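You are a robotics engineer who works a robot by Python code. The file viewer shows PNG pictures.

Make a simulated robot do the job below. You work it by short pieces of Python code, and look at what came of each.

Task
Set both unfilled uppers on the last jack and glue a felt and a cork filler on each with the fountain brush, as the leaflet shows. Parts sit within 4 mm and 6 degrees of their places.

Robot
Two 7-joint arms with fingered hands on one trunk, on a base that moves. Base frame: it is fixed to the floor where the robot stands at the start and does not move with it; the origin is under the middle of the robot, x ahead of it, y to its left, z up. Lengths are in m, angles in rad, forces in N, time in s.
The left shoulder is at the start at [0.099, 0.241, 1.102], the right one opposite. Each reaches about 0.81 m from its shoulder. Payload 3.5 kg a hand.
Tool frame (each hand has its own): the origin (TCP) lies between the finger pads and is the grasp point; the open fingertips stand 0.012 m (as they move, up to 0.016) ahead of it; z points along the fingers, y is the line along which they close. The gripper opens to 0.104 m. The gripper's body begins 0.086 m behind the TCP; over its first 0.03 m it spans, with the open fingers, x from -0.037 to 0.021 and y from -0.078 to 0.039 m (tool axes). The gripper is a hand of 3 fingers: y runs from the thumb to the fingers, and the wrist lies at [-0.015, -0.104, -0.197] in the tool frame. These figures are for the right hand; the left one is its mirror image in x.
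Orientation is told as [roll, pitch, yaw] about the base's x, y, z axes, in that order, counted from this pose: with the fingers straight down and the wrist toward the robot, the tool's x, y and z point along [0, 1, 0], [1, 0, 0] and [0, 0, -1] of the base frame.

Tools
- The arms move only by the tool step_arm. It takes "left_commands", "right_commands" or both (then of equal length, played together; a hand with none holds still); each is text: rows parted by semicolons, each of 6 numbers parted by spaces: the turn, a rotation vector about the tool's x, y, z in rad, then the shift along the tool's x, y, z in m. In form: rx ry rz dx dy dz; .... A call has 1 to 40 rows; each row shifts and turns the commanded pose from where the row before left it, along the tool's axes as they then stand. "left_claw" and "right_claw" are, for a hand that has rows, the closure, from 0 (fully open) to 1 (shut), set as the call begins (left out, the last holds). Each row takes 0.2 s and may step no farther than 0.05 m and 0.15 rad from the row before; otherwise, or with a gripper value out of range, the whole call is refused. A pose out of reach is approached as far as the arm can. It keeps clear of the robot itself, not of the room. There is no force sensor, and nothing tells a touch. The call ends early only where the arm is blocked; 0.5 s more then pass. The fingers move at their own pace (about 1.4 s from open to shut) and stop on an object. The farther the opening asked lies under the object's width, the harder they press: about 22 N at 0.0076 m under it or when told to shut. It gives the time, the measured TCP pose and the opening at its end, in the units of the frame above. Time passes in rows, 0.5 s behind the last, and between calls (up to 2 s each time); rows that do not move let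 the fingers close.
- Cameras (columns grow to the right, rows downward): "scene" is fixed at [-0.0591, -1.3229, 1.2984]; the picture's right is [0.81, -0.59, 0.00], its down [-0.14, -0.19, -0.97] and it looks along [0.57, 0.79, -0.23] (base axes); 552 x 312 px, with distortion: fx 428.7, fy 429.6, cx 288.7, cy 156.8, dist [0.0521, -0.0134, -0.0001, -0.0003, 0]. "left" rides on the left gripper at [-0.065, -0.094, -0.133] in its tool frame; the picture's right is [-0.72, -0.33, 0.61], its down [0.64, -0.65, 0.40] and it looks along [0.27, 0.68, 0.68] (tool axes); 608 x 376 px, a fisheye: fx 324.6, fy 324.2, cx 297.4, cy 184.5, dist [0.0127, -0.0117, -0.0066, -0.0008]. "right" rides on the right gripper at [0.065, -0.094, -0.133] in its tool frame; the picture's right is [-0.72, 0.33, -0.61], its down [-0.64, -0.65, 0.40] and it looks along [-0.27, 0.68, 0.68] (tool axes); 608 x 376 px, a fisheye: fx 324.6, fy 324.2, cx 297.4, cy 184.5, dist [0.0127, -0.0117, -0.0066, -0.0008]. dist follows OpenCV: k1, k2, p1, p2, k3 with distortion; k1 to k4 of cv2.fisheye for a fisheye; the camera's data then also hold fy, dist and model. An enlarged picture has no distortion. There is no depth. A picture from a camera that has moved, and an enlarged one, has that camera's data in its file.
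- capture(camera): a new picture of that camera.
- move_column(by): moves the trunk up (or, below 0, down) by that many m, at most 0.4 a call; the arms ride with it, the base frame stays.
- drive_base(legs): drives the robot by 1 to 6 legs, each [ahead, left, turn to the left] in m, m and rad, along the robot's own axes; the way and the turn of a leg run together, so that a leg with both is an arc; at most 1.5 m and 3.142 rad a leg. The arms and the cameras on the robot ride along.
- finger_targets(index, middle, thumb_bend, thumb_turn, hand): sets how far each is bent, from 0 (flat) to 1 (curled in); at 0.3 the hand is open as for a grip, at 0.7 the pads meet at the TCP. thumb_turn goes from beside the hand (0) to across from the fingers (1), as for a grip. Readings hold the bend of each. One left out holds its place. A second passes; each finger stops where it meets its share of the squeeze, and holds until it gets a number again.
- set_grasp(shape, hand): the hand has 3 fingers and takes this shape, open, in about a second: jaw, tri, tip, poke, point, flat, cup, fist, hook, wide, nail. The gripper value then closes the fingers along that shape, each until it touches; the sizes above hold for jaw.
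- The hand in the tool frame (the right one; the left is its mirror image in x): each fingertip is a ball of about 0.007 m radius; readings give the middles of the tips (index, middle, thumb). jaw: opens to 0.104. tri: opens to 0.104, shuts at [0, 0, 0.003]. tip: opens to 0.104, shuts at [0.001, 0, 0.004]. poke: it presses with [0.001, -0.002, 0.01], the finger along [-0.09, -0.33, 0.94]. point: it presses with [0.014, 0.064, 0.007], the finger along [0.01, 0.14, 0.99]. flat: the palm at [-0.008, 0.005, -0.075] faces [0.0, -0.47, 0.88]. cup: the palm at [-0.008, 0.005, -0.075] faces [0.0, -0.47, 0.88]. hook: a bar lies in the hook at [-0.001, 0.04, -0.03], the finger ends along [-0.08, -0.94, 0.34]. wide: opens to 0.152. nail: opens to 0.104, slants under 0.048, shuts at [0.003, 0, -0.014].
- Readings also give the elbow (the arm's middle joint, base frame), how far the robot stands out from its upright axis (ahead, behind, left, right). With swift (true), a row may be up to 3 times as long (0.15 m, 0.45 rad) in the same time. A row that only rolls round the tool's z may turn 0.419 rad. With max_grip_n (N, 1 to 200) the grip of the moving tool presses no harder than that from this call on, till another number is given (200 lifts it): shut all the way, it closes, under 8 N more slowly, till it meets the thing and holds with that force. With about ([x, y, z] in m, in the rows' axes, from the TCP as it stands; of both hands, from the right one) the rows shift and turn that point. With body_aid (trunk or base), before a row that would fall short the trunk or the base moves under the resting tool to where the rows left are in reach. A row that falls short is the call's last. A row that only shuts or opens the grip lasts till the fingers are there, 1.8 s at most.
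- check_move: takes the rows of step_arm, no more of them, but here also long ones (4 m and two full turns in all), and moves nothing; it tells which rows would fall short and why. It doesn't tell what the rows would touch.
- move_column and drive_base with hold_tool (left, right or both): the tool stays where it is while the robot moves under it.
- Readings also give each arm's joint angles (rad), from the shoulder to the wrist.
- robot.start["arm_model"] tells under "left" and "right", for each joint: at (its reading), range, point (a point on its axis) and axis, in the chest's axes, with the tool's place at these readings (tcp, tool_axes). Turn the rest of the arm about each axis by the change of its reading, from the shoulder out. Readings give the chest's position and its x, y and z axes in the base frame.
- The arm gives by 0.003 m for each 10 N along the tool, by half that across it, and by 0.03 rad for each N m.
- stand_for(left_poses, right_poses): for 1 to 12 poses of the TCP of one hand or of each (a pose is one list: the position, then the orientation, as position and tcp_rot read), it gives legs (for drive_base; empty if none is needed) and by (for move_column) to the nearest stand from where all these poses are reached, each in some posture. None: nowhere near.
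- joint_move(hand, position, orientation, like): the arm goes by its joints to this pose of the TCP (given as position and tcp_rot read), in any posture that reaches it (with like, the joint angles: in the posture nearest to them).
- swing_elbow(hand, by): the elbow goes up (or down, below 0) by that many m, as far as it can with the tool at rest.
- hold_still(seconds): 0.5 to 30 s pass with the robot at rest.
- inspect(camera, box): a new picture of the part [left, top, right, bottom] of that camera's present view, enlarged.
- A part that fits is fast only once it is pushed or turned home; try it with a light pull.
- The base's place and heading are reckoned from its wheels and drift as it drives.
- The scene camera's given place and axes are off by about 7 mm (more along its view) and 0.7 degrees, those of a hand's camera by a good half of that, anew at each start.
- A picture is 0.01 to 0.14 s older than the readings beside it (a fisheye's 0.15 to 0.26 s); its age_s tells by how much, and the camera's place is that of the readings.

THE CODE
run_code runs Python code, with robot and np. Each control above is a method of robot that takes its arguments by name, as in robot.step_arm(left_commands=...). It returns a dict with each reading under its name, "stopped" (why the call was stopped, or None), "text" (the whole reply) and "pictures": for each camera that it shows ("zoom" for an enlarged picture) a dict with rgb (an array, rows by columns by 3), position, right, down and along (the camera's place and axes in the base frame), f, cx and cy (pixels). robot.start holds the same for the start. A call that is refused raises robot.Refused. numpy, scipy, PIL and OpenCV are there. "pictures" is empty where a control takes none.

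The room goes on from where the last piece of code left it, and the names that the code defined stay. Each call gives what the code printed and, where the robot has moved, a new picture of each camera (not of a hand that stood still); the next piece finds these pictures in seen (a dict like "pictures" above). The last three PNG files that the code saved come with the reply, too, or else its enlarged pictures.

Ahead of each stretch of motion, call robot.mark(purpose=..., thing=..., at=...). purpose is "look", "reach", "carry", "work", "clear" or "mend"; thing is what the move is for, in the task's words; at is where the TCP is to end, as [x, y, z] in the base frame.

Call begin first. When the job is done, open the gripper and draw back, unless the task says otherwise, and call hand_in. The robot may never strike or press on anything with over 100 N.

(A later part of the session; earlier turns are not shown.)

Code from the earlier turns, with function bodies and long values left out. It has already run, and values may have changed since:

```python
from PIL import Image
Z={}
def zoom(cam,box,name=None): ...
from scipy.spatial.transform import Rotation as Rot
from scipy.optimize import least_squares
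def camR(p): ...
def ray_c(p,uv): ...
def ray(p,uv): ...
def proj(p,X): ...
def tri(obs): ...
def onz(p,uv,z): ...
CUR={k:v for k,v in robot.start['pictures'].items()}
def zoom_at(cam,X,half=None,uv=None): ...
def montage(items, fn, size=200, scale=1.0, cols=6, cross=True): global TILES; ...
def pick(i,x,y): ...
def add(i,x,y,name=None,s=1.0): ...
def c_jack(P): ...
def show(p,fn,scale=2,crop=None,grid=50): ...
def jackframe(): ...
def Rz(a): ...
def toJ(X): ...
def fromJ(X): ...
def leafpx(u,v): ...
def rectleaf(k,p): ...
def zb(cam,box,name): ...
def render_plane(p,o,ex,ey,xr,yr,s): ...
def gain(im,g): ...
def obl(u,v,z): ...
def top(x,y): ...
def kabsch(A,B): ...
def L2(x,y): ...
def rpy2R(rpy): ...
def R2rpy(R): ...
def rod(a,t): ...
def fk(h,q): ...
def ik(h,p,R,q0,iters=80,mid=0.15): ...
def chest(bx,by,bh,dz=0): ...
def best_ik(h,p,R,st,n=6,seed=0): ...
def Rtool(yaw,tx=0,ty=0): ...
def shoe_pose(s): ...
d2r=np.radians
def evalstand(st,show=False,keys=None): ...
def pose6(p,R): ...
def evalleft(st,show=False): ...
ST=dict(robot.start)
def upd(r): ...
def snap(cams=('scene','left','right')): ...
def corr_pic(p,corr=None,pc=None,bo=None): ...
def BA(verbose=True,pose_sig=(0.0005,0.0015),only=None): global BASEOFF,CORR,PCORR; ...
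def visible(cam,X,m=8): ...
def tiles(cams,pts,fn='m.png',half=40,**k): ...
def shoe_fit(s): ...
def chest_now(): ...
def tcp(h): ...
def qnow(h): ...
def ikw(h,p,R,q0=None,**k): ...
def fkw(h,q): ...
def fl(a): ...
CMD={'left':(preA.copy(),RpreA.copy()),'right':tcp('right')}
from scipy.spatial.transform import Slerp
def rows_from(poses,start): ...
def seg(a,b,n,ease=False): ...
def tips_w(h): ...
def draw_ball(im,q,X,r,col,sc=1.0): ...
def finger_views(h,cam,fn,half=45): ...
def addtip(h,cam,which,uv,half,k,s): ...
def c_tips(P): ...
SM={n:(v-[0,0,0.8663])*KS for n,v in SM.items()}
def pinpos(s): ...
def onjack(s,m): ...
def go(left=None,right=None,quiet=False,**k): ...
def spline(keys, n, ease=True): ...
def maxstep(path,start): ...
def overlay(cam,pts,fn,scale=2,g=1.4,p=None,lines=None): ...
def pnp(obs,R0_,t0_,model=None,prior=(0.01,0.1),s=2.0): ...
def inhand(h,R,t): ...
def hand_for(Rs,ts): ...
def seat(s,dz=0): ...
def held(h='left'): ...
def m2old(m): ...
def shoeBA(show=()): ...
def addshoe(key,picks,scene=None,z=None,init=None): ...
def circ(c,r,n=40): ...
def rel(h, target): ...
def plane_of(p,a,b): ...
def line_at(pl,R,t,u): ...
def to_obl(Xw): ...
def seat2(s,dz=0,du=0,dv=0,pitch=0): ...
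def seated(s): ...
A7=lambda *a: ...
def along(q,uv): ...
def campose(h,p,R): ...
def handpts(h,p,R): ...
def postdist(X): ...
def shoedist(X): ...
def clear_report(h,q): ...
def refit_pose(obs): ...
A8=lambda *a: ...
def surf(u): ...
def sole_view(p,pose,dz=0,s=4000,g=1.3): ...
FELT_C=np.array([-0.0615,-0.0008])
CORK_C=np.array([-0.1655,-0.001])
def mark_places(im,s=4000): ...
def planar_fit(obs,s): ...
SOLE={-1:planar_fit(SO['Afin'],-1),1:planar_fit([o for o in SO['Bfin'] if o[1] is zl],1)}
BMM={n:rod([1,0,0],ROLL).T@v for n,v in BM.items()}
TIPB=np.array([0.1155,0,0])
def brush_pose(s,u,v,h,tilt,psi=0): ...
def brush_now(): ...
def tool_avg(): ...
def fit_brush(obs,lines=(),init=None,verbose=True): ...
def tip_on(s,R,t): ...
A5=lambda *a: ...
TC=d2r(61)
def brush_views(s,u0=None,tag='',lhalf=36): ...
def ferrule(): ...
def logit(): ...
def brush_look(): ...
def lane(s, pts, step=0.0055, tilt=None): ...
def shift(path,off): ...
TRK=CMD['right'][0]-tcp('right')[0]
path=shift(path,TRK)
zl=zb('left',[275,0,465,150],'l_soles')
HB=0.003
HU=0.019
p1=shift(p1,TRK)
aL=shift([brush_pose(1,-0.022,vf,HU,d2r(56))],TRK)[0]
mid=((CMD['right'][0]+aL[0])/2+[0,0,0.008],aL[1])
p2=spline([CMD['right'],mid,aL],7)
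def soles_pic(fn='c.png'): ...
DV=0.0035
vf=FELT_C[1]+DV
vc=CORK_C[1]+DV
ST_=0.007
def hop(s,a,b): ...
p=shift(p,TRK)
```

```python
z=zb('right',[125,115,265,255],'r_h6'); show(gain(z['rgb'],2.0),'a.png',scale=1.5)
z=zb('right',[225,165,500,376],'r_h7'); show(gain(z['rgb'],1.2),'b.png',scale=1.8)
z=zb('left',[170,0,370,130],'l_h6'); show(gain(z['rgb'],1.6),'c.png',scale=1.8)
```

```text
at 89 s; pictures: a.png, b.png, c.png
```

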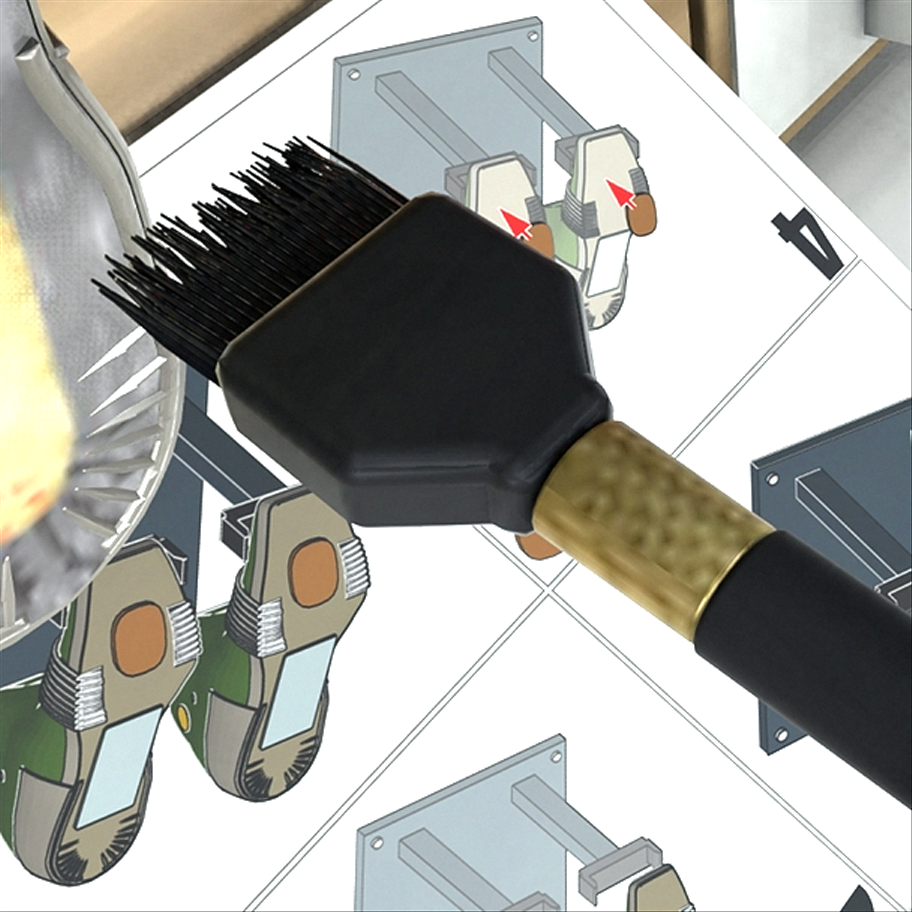

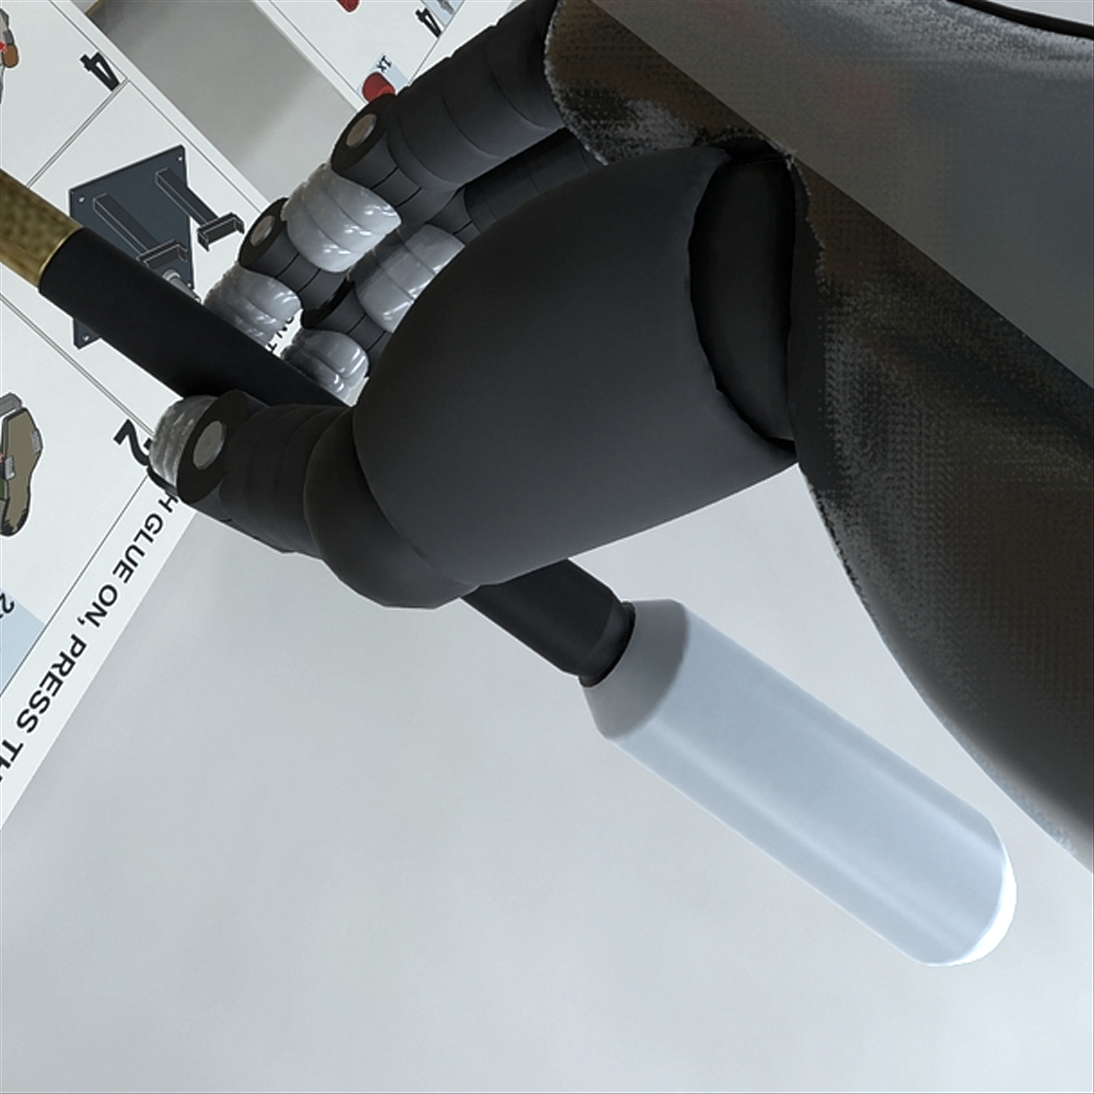

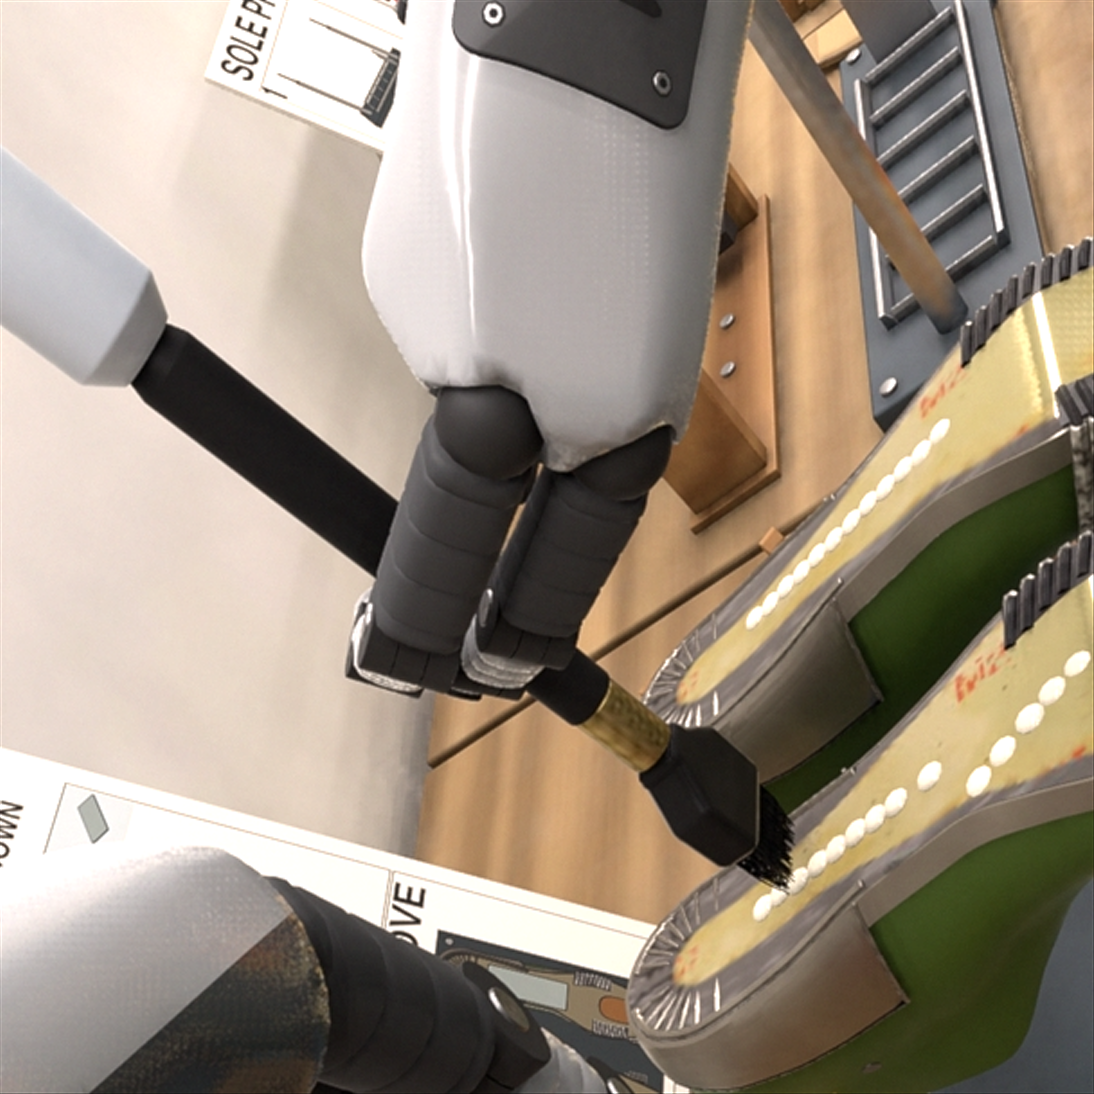

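```python
def fit_brush(obs,lines=(),init=None,verbose=True,pt=0.02):
    R0_,t0_=init or brush_now()
    def pose(x): return Rot.from_rotvec(x[3:]).as_matrix()@R0_,t0_+x[:3]
    qs=[(n,corr_pic(z),np.array(uv),s) for n,z,uv,s in obs]; pls=[plane_of(z,a,b) for z,a,b in lines]
    def f(x):
        R,t=pose(x); r=[np.cross(R@BMM[n]+t-q['position'],ray(q,uv)[0])/s for n,q,uv,s in qs]
        for n_,d in pls: r.append([(n_@(R@[u,0,0]+t)-d)/0.0005 for u in (-0.05,0.05)])
        r.append(x[:3]/pt); r.append(x[3:]/0.5)
        return np.concatenate(r)
    sol=least_squares(f,np.zeros(6),x_scale=1e-3); R,t=pose(sol.x); hr,ht=inhand('right',R,t)
    if verbose:
        print('in hand t',(ht*1000).round(1),'axis',hr[:,0].round(3),'row',hr[:,1].round(3),'tip tool',((ht+hr@TIPB)*1000).round(1),'max res',np.abs(sol.fun).max().round(1))
        for F_ in ST['right_fingertips']:
            d=np.array(F_)-ht; a=d@hr[:,0]; d-=hr[:,0]*a; print(' pad at',round(a*1000,1),'from axis',(d*1000).round(1),round(np.linalg.norm(d)*1000,1))
    return R,t
obs=[(n,Z['r_h6'],A5(*xy),s) for n,xy,s in [('FL',(229,352),5e-4),('FR',(430,195),5e-4),('SL',(345,468),5e-4),('SR',(573,277),5e-4),('TL',(92,280),1e-3),('TR',(303,138),1e-3),('h0',(735,587),7e-4)]]
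obs+=[('h1',Z['r_h7'],A8(607,643),1e-3),('h0',Z['l_h6'],A8(595,703),7e-4),('h1',Z['l_h6'],A8(150,353),1e-3),('FR',Z['br_l'],A8(372,797),1e-3),('SR',Z['br_l'],A8(283,746),1e-3),('TR',Z['br_l'],A8(431,886),1.5e-3)]
Rb,tb=fit_brush(obs,[(Z['l_h6'],A8(180,376),A8(585,695)),(Z['r_h7'],A8(65,263),A8(590,631))])
tip_on(1,Rb,tb)
for n,a,b in [('sRb',(115,398),(831,440)),('wR',(283,722),(548,660)),('wL',(545,545),(560,868))]:
    X,res=tri([(corr_pic(Z['br_r']),A8(*a)),(corr_pic(Z['br_l']),A8(*b))]); print(n,SOLE[1][0].T@(X-SOLE[1][1])-SM[n],res)
for a,b in [((229,133),(954,468)),((296,195),(908,517)),((357,243),(868,567)),((416,297),(819,627)),((460,341),(775,682)),((390,489),(686,673)),((414,554),(624,720)),((497,755),(381,913))]:
    X,res=tri([(corr_pic(Z['br_r']),A8(*a)),(corr_pic(Z['br_l']),A8(*b))]); m=SOLE[1][0].T@(X-SOLE[1][1]); print('bead',(m*1000).round(1),round((m[2]-float(surf(m[0])))*1000,1),res)
```

```text
in hand t [-9.5 -3.7 -2.5] axis [0.915 0.179 0.361] row [ 0.123 -0.977  0.173] tip tool [96.2 16.9 39.2] max res 1.5
 pad at 20.4 from axis [-2.1 12.3 -0.7] 12.5
 pad at 3.7 from axis [-4.4 11.3  5.6] 13.3
 pad at 12.2 from axis [  1.7 -11.3   1.3] 11.5
tip u,v,h mm [[-51.9, 3.6, 21.4], [-51.4, 16.2, 21.9], [-50.9, 28.8, 22.4]] axis [-0.121  0.037 -0.992]
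sRb [ 0.     -0.0008 -0.0003] [0.0001 0.0001]
wR [ 0.0002 -0.0009 -0.0005] [0.0004 0.0004]
wL [ 0.0006 -0.0007 -0.001 ] [0.0007 0.0007]
bead [-129.9   -1.   170.3] -0.3 [0.0004 0.0004]
bead [-122.7    2.1  169.4] -0.3 [0.0005 0.0005]
bead [-116.     5.8  168.4] -0.4 [0.0004 0.0004]
bead [-107.6    9.8  166.8] -0.3 [0.0004 0.0004]
bead [-99.7  13.3 164.9] -0.3 [0.0004 0.0004]
bead [-85.2  -0.3 161.3] -0.5 [0.0004 0.0004]
bead [-73.6  -0.6 158.7] -0.4 [0.0004 0.0004]
bead [-23.   -0.2 146.8] -0.5 [0.0006 0.0006]
at 89 s; pictures: none, as the robot has not moved
```

```python
OFF=SOLE[1][0]@np.array([0.0002,-0.0008,-0.0005])
BH_R,BH_t=inhand('right',Rb,tb-OFF)
for tl in (66,72,78):
    for s,u in [(1,-0.183),(1,-0.022),(-1,-0.18),(-1,-0.022)]:
        p,R=brush_pose(s,u,0,0.005,d2r(tl)); q,err,mg,P=ikw('right',p,R,mid=0.03); print(tl,s,u,round(err,4),round(mg,2),q.round(2),p.round(3))
```

```text
66 1 -0.183 0.0 0.61 [ 2.2   0.26 -1.27  1.89  1.37 -1.4  -0.15] [ 0.61  -0.296  1.131]
66 1 -0.022 0.0 0.55 [ 2.07  0.14 -1.32  1.28  1.35 -1.21 -0.67] [ 0.769 -0.318  1.115]
66 -1 -0.18 0.0 0.41 [ 2.14  0.65 -1.19  2.1   1.5  -1.39 -0.33] [ 0.597 -0.413  1.131]
66 -1 -0.022 0.0 0.78 [ 2.03  0.48 -1.28  1.51  1.44 -1.22 -0.8 ] [ 0.754 -0.433  1.115]
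72 1 -0.183 0.0 0.53 [ 2.22  0.26 -1.28  1.99  1.27 -1.42 -0.08] [ 0.6   -0.294  1.135]
72 1 -0.022 0.0 0.59 [ 2.06  0.19 -1.33  1.44  1.22 -1.19 -0.56] [ 0.759 -0.316  1.118]
72 -1 -0.18 0.0 0.3 [ 2.16  0.67 -1.19  2.21  1.41 -1.38 -0.27] [ 0.587 -0.412  1.135]
72 -1 -0.022 0.0 0.83 [ 2.02  0.54 -1.28  1.67  1.33 -1.18 -0.71] [ 0.744 -0.432  1.118]
78 1 -0.183 0.0 0.43 [ 2.25  0.26 -1.3   2.08  1.18 -1.44  0.  ] [ 0.589 -0.293  1.137]
78 1 -0.022 0.0 0.63 [ 2.05  0.23 -1.35  1.59  1.09 -1.18 -0.46] [ 0.749 -0.315  1.121]
78 -1 -0.18 0.0 0.19 [ 2.18  0.68 -1.19  2.32  1.32 -1.38 -0.2 ] [ 0.576 -0.411  1.138]
78 -1 -0.022 0.0 0.71 [ 2.01  0.59 -1.29  1.81  1.21 -1.14 -0.62] [ 0.733 -0.43   1.121]
at 89 s; pictures: none, as the robot has not moved
```

```python
TL_=74; vc=CORK_C[1]; vf=FELT_C[1]
TRK=np.array([0.0005,-0.0005,0.0003])
tgt=shift([brush_pose(1,-0.179,vc+0.009,HU,d2r(TL_))],TRK)[0]
mid=(CMD['right'][0]*0.45+tgt[0]*0.55+[0,0,0.008],Slerp([0,1],Rot.from_matrix([CMD['right'][1],tgt[1]]))(0.55).as_matrix())
p=spline([CMD['right'],mid,tgt],8)
Rs,ts=SOLE[1]
print([round(float((lambda m:m[2]-surf(m[0]))(Rs.T@(a+R@(BH_t+BH_R@TIPB)-ts)))*1000,1) for a,R in p])
go(right=p+[p[-1]]); print(ST['right_fingertips'])
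def brush_look(box=(70,60,270,260)):
    snap(('right','left')); Rb,tb=brush_now(); tip=tb+Rb@TIPB
    zr=zb('right',list(box),'br_r'); overlay('right',{n:tb+Rb@BMM[n] for n in BMM},'a.png',scale=1.8,p=zr,g=1.3)
    u,v=proj(corr_pic(CUR['left']),tip-0.025*Rb[:,0])[0]; l=int(np.clip(u-60,0,488)); t=int(np.clip(v-25,0,316))
    zl=zb('left',[l,t,l+120,t+60],'br_l'); overlay('left',{n:tb+Rb@BMM[n] for n in BMM},'b.png',scale=1.8,p=zl,g=1.2)
brush_look()
```

```text
[22.7, 22.8, 21.6, 19.0, 17.3, 18.4, 19.2, 19.2]
right t 91.7 at [ 0.6022 -0.2874  1.1508] err mm [ 0.3 -0.4  0.1] rot deg [-0.07  0.24 -0.13] open 0.0085 q [2.204, 0.222, -1.239, 1.953, 1.241, -1.463, -0.103] elbow [0.4595, -0.6011, 1.2297]
[[0.007, 0.0122, 0.0042], [-0.0107, 0.0094, 0.0047], [0.0005, -0.0126, 0.0023]]
at 92 s; pictures: scene, right, a.png, b.png
```

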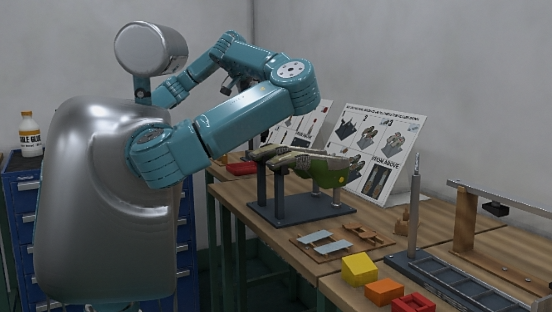

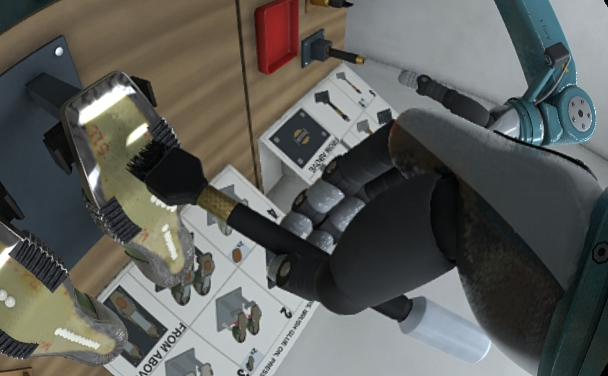

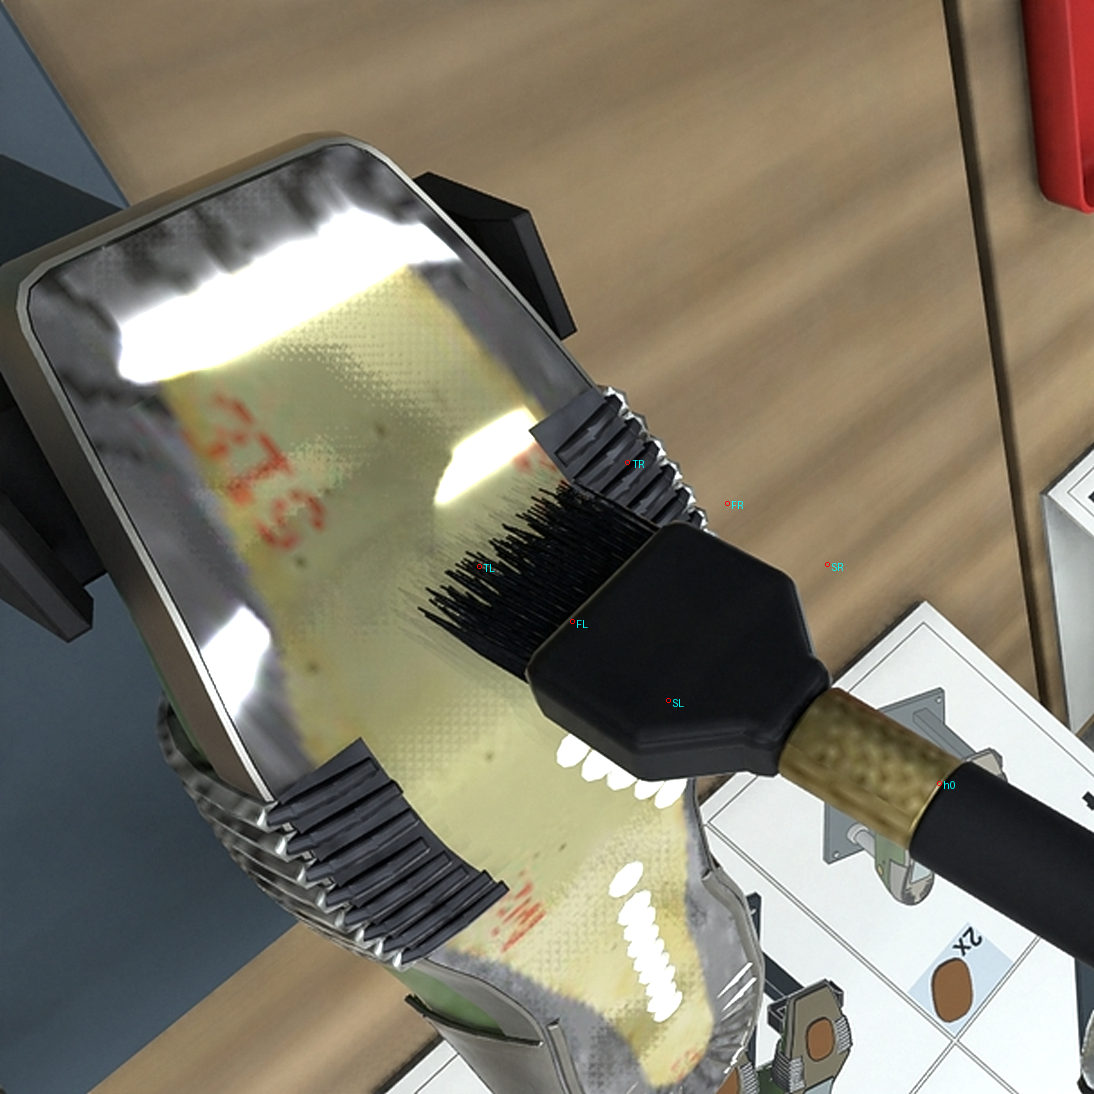

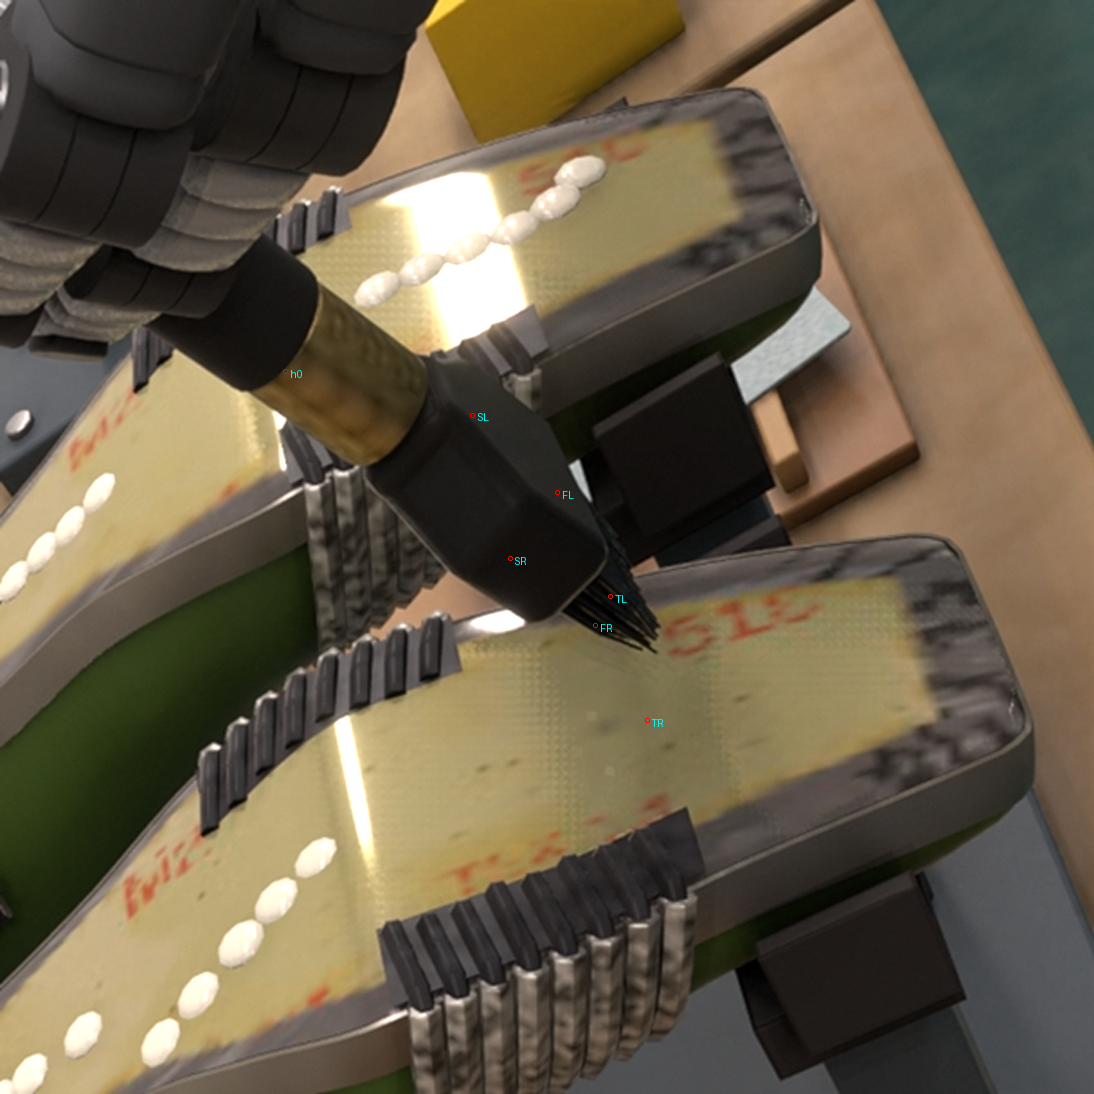

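```python
obs=[(n,Z['br_r'],A8(*xy),s) for n,xy,s in [('FL',(535,660),5e-4),('FR',(675,524),5e-4),('SL',(636,743),5e-4),('SR',(790,580),5e-4),('TL',(418,609),1e-3),('TR',(568,483),1.5e-3),('h0',(941,807),7e-4)]]
obs+=[('h0',Z['br_l'],A8(280,336),7e-4),('FR',Z['br_l'],A8(601,560),1e-3),('SR',Z['br_l'],A8(512,505),1e-3),('TR',Z['br_l'],A8(654,648),1.5e-3)]
zr2=zb('right',[225,165,500,376],'r_h8')
Rb,tb=fit_brush(obs,[(Z['br_l'],A8(215,288),A8(390,412))])
tip_on(1,Rb,tb)
def sole_off(s,L):
    o=[]
    for n,a,b in L:
        X,res=tri([(corr_pic(Z['br_r']),A8(*a)),(corr_pic(Z['br_l']),A8(*b))]); o.append(SOLE[s][0].T@(X-SOLE[s][1])-SM[n])
    print('sole offset mm',(np.array(o)*1000).round(1).tolist()); return SOLE[s][0]@np.mean(o,0)
OFF=sole_off(1,[('sRf',(360,737),(462,670)),('sLf',(528,431),(687,807)),('sRb',(508,888),(210,835))])
BH_R,BH_t=inhand('right',Rb,tb-OFF)
overlay('right',{n:tb+Rb@BMM[n] for n in BMM},'c.png',scale=1.2,p=zr2,g=1.2)
```

```text
in hand t [-11.   -1.8  -3.5] axis [0.936 0.075 0.345] row [ 0.026 -0.989  0.145] tip tool [97.   6.8 36.4] max res 2.2
 pad at 20.6 from axis [-1.2 12.5  0.6] 12.5
 pad at 4.0 from axis [-3.4 10.9  6.8] 13.3
 pad at 12.0 from axis [  0.3 -11.7   1.7] 11.8
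tip u,v,h mm [[-181.2, -15.7, 23.7], [-181.6, -3.1, 22.5], [-182.1, 9.4, 21.4]] axis [-0.311 -0.103 -0.945]
sole offset mm [[0.5, -1.0, 0.1], [0.4, -0.9, -0.7], [0.1, -0.6, 0.1]]
at 92 s; pictures: c.png
```

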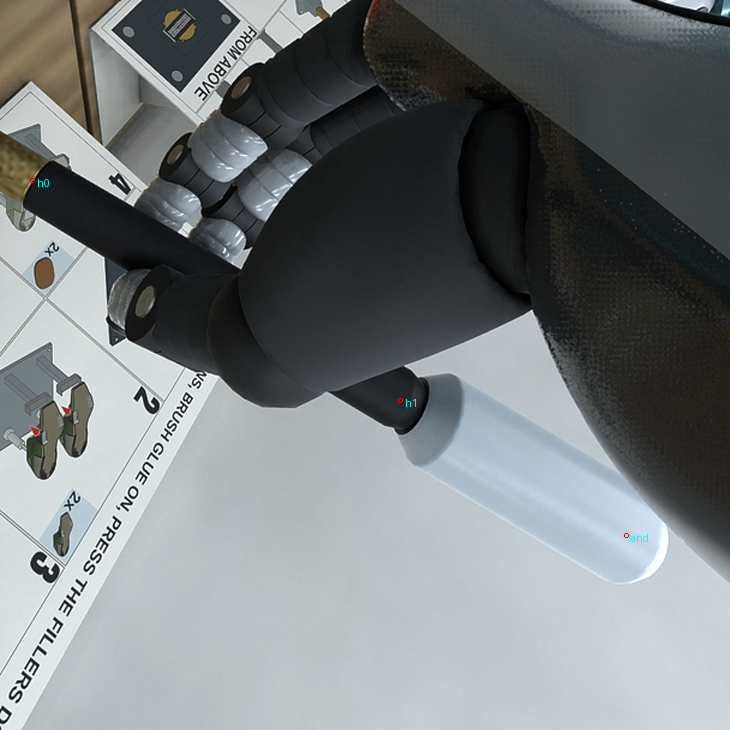

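```python
HB=0.0055
TRK=CMD['right'][0]-tcp('right')[0]; print(TRK)
a=shift([brush_pose(1,-0.181,vc,HB,d2r(TL_))],TRK)[0]
p=seg(CMD['right'],a,4)+shift(lane(1,[(-0.181,vc,HB,TL_),(-0.150,vc,HB,TL_)],0.006),TRK)
go(right=p+[p[-1]]); print(ST['right_fingertips'])
brush_look(); soles_pic()
```

```text
[-0.0003  0.0004 -0.0001]
right t 94.0 at [ 0.6278 -0.3009  1.1393] err mm [-0.9 -0.7 -1.3] rot deg [ 0.12  0.19 -0.2 ] open 0.0091 q [2.129, 0.293, -1.264, 1.998, 1.108, -1.391, -0.054] elbow [0.4647, -0.6243, 1.2063]
[[0.0061, 0.0111, 0.0044], [-0.0107, 0.0094, 0.0047], [0.0004, -0.0133, 0.0018]]
at 94 s; pictures: scene, right, a.png, b.png, c.png
```

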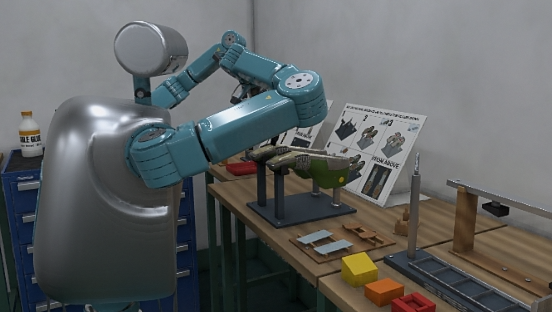

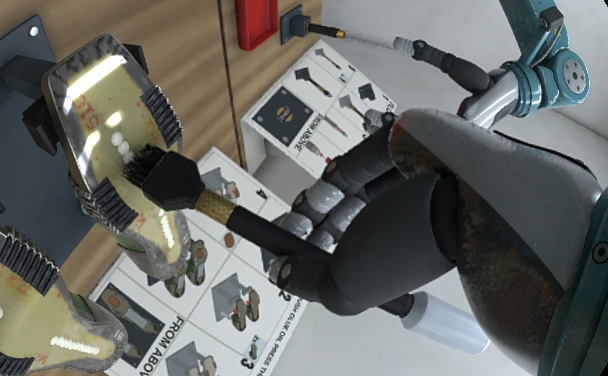

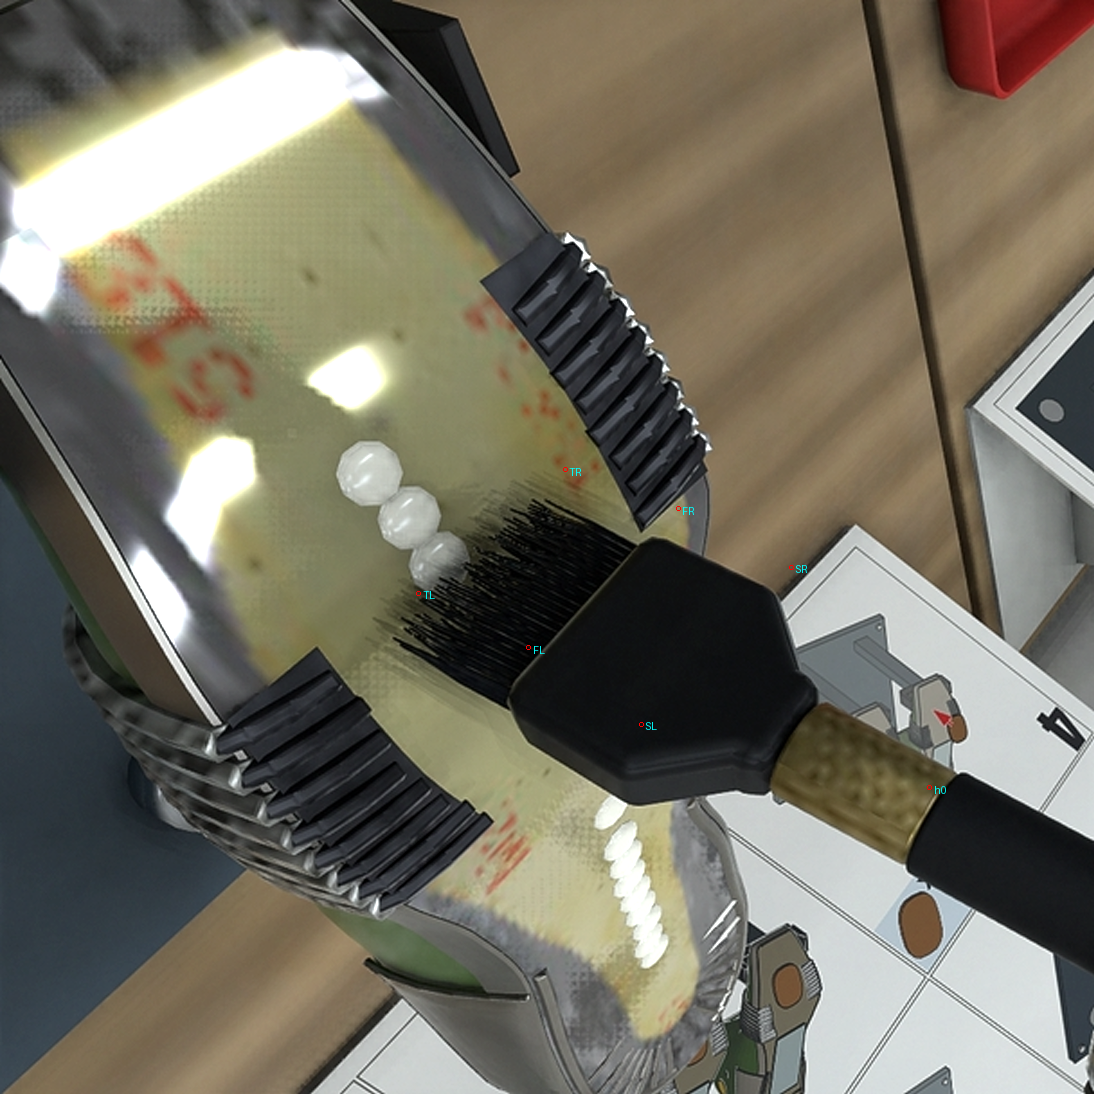

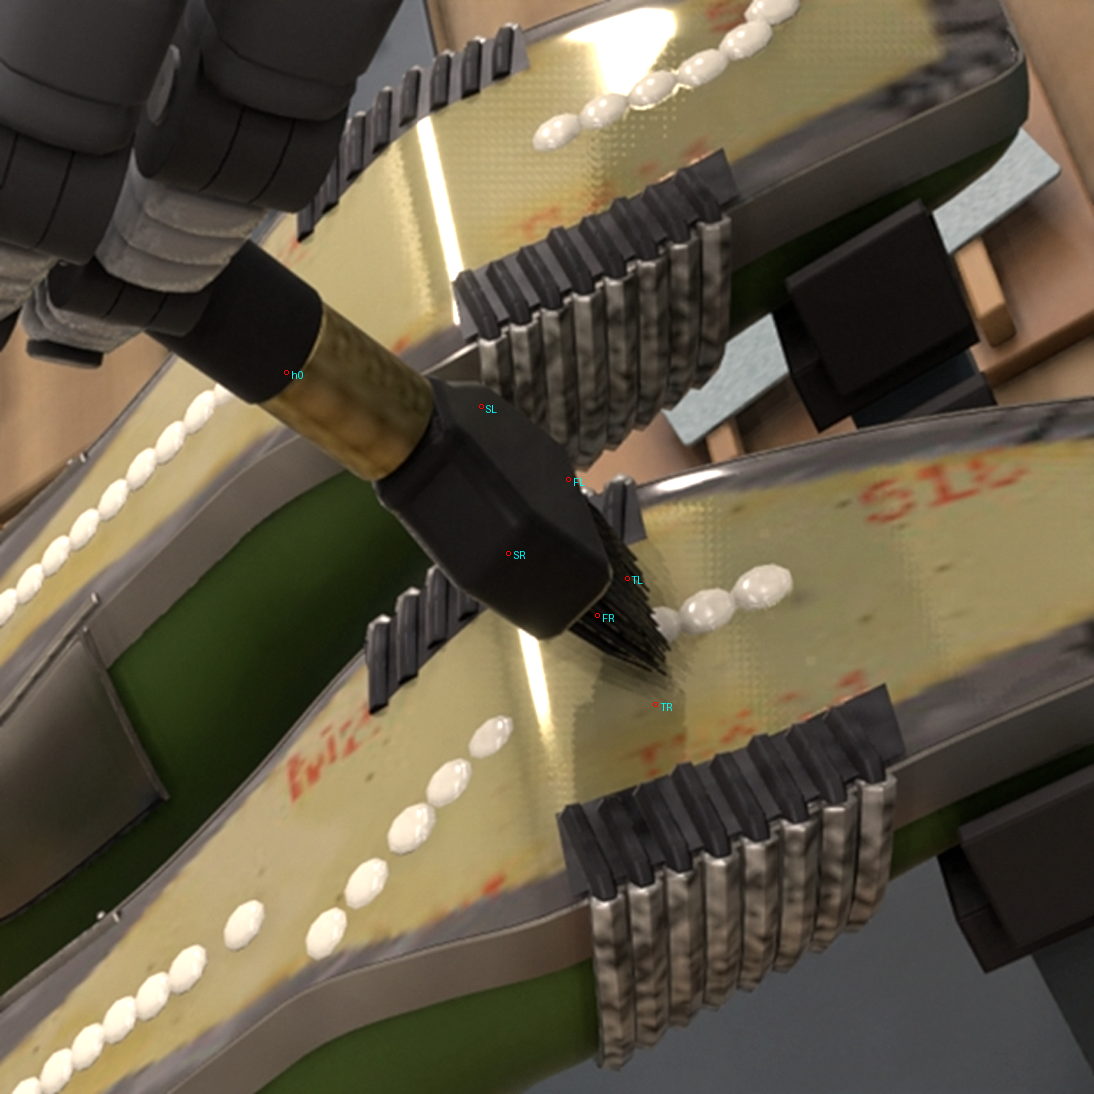

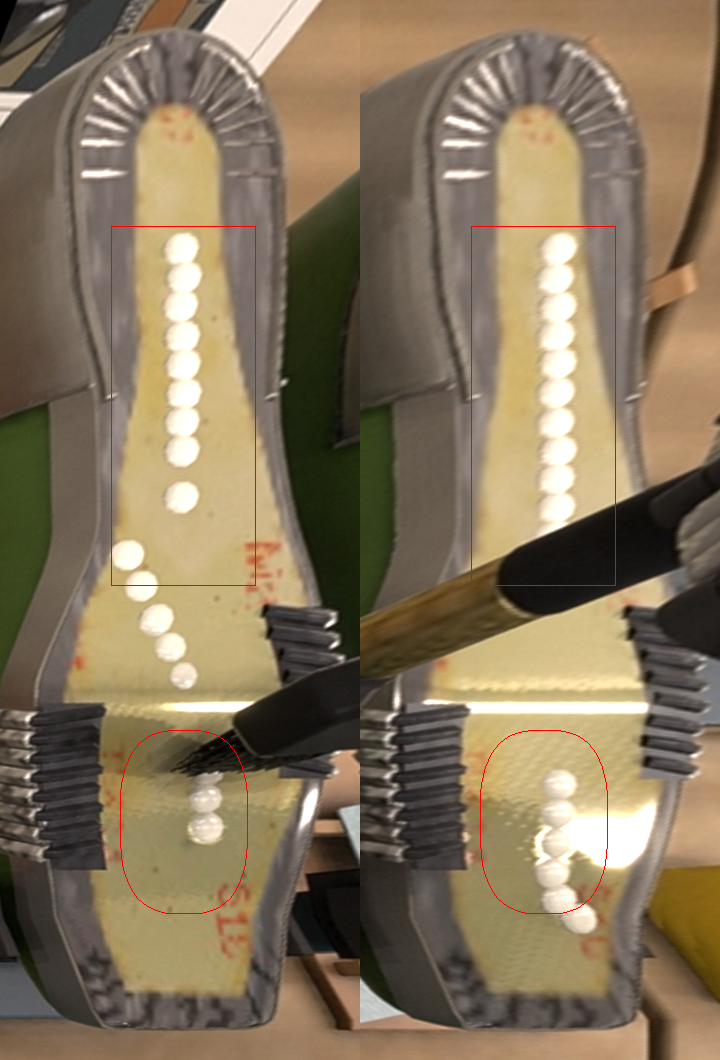

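```python
obs=[(n,Z['br_r'],A8(*xy),s) for n,xy,s in [('FL',(519,686),5e-4),('FR',(654,540),5e-4),('SL',(626,765),5e-4),('SR',(772,594),5e-4),('TL',(393,636),1e-3),('TR',(535,500),1.5e-3),('h0',(935,820),7e-4)]]
obs+=[('h0',Z['br_l'],A8(289,348),7e-4),('FR',Z['br_l'],A8(607,580),1e-3),('SR',Z['br_l'],A8(520,520),1e-3),('TR',Z['br_l'],A8(663,672),1.5e-3)]
Rb,tb=fit_brush(obs,[(Z['br_l'],A8(215,294),A8(400,427))])
OFF=sole_off(1,[('sRf',(317,647),(646,539)),('sLf',(481,282),(886,683)),('sRb',(492,819),(378,712)),('sLb',(640,531),(555,813))])
tip_on(1,Rb,tb-OFF)
BH_R,BH_t=inhand('right',Rb,tb-OFF)
for a,b in [((369,472),(764,586)),((409,517),(707,611))]:
    X,res=tri([(corr_pic(Z['br_r']),A8(*a)),(corr_pic(Z['br_l']),A8(*b))]); m=SOLE[1][0].T@(X-OFF-SOLE[1][1]); print('bead',(m*1000).round(1),round((m[2]-float(surf(m[0])))*1000,1),res)
```

```text
in hand t [-12.2  -1.8  -5.3] axis [0.935 0.024 0.354] row [-0.03  -0.989  0.147] tip tool [95.8  1.  35.5] max res 2.1
 pad at 20.9 from axis [-1.2 12.4  2.4] 12.7
 pad at 5.2 from axis [-3.4 11.1  8.2] 14.2
 pad at 14.0 from axis [ -0.5 -11.8   2.2] 12.0
sole offset mm [[2.4, -1.3, -0.1], [2.3, -1.4, -0.9], [1.6, -1.1, 0.1], [2.4, -1.5, -1.2]]
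tip u,v,h mm [[-153.5, -19.0, 7.7], [-153.9, -6.4, 7.3], [-154.3, 6.2, 6.8]] axis [-0.278 -0.049 -0.959]
bead [-167.9   -6.7  166.2] 0.3 [0.0014 0.0014]
bead [-160.6   -6.   167.6] 0.5 [0.0013 0.0013]
at 94 s; pictures: none, as the robot has not moved
```

```python
HB=0.0045; HU=0.017; T_=74
TRK=CMD['right'][0]-tcp('right')[0]; TRK=0.6*TRK; print(TRK)
W=lambda L,h=None:[(u,v,HB if h is None else h,T_) for u,v in L]
p=lane(1,[(-0.154,-0.0064,0.007,T_)]+W([(-0.149,0.001),(-0.153,0.0085),(-0.177,0.0085),(-0.183,0.0),(-0.178,-0.008),(-0.174,0.001),(-0.155,0.001)]),0.006)
p+=lane(1,[(-0.155,0.001,HB,T_),(-0.154,0.001,HU,T_)],0.007)+lane(1,[(-0.154,0.001,HU,T_),(-0.101,0.004,HU,T_)],0.018)
p=shift(p,TRK); print(len(p),maxstep(p,CMD['right']))
go(right=p+[p[-1]]); print(ST['right_fingertips'])
brush_look(); soles_pic()
```

```text
[0.0005 0.0004 0.0008]
21 (np.float64(0.018085991260526492), np.float64(0.05521147405067708))
right t 98.8 at [ 0.6817 -0.3033  1.1469] err mm [ 0.4 -1.  -0.3] rot deg [-0.12 -0.04 -0.02] open 0.0077 q [2.098, 0.272, -1.279, 1.82, 1.07, -1.302, -0.152] elbow [0.469, -0.6186, 1.1955]
[[0.0064, 0.0105, 0.004], [-0.0114, 0.0077, 0.0037], [-0.0005, -0.0133, 0.0029]]
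at 99 s; pictures: scene, right, a.png, b.png, c.png
```

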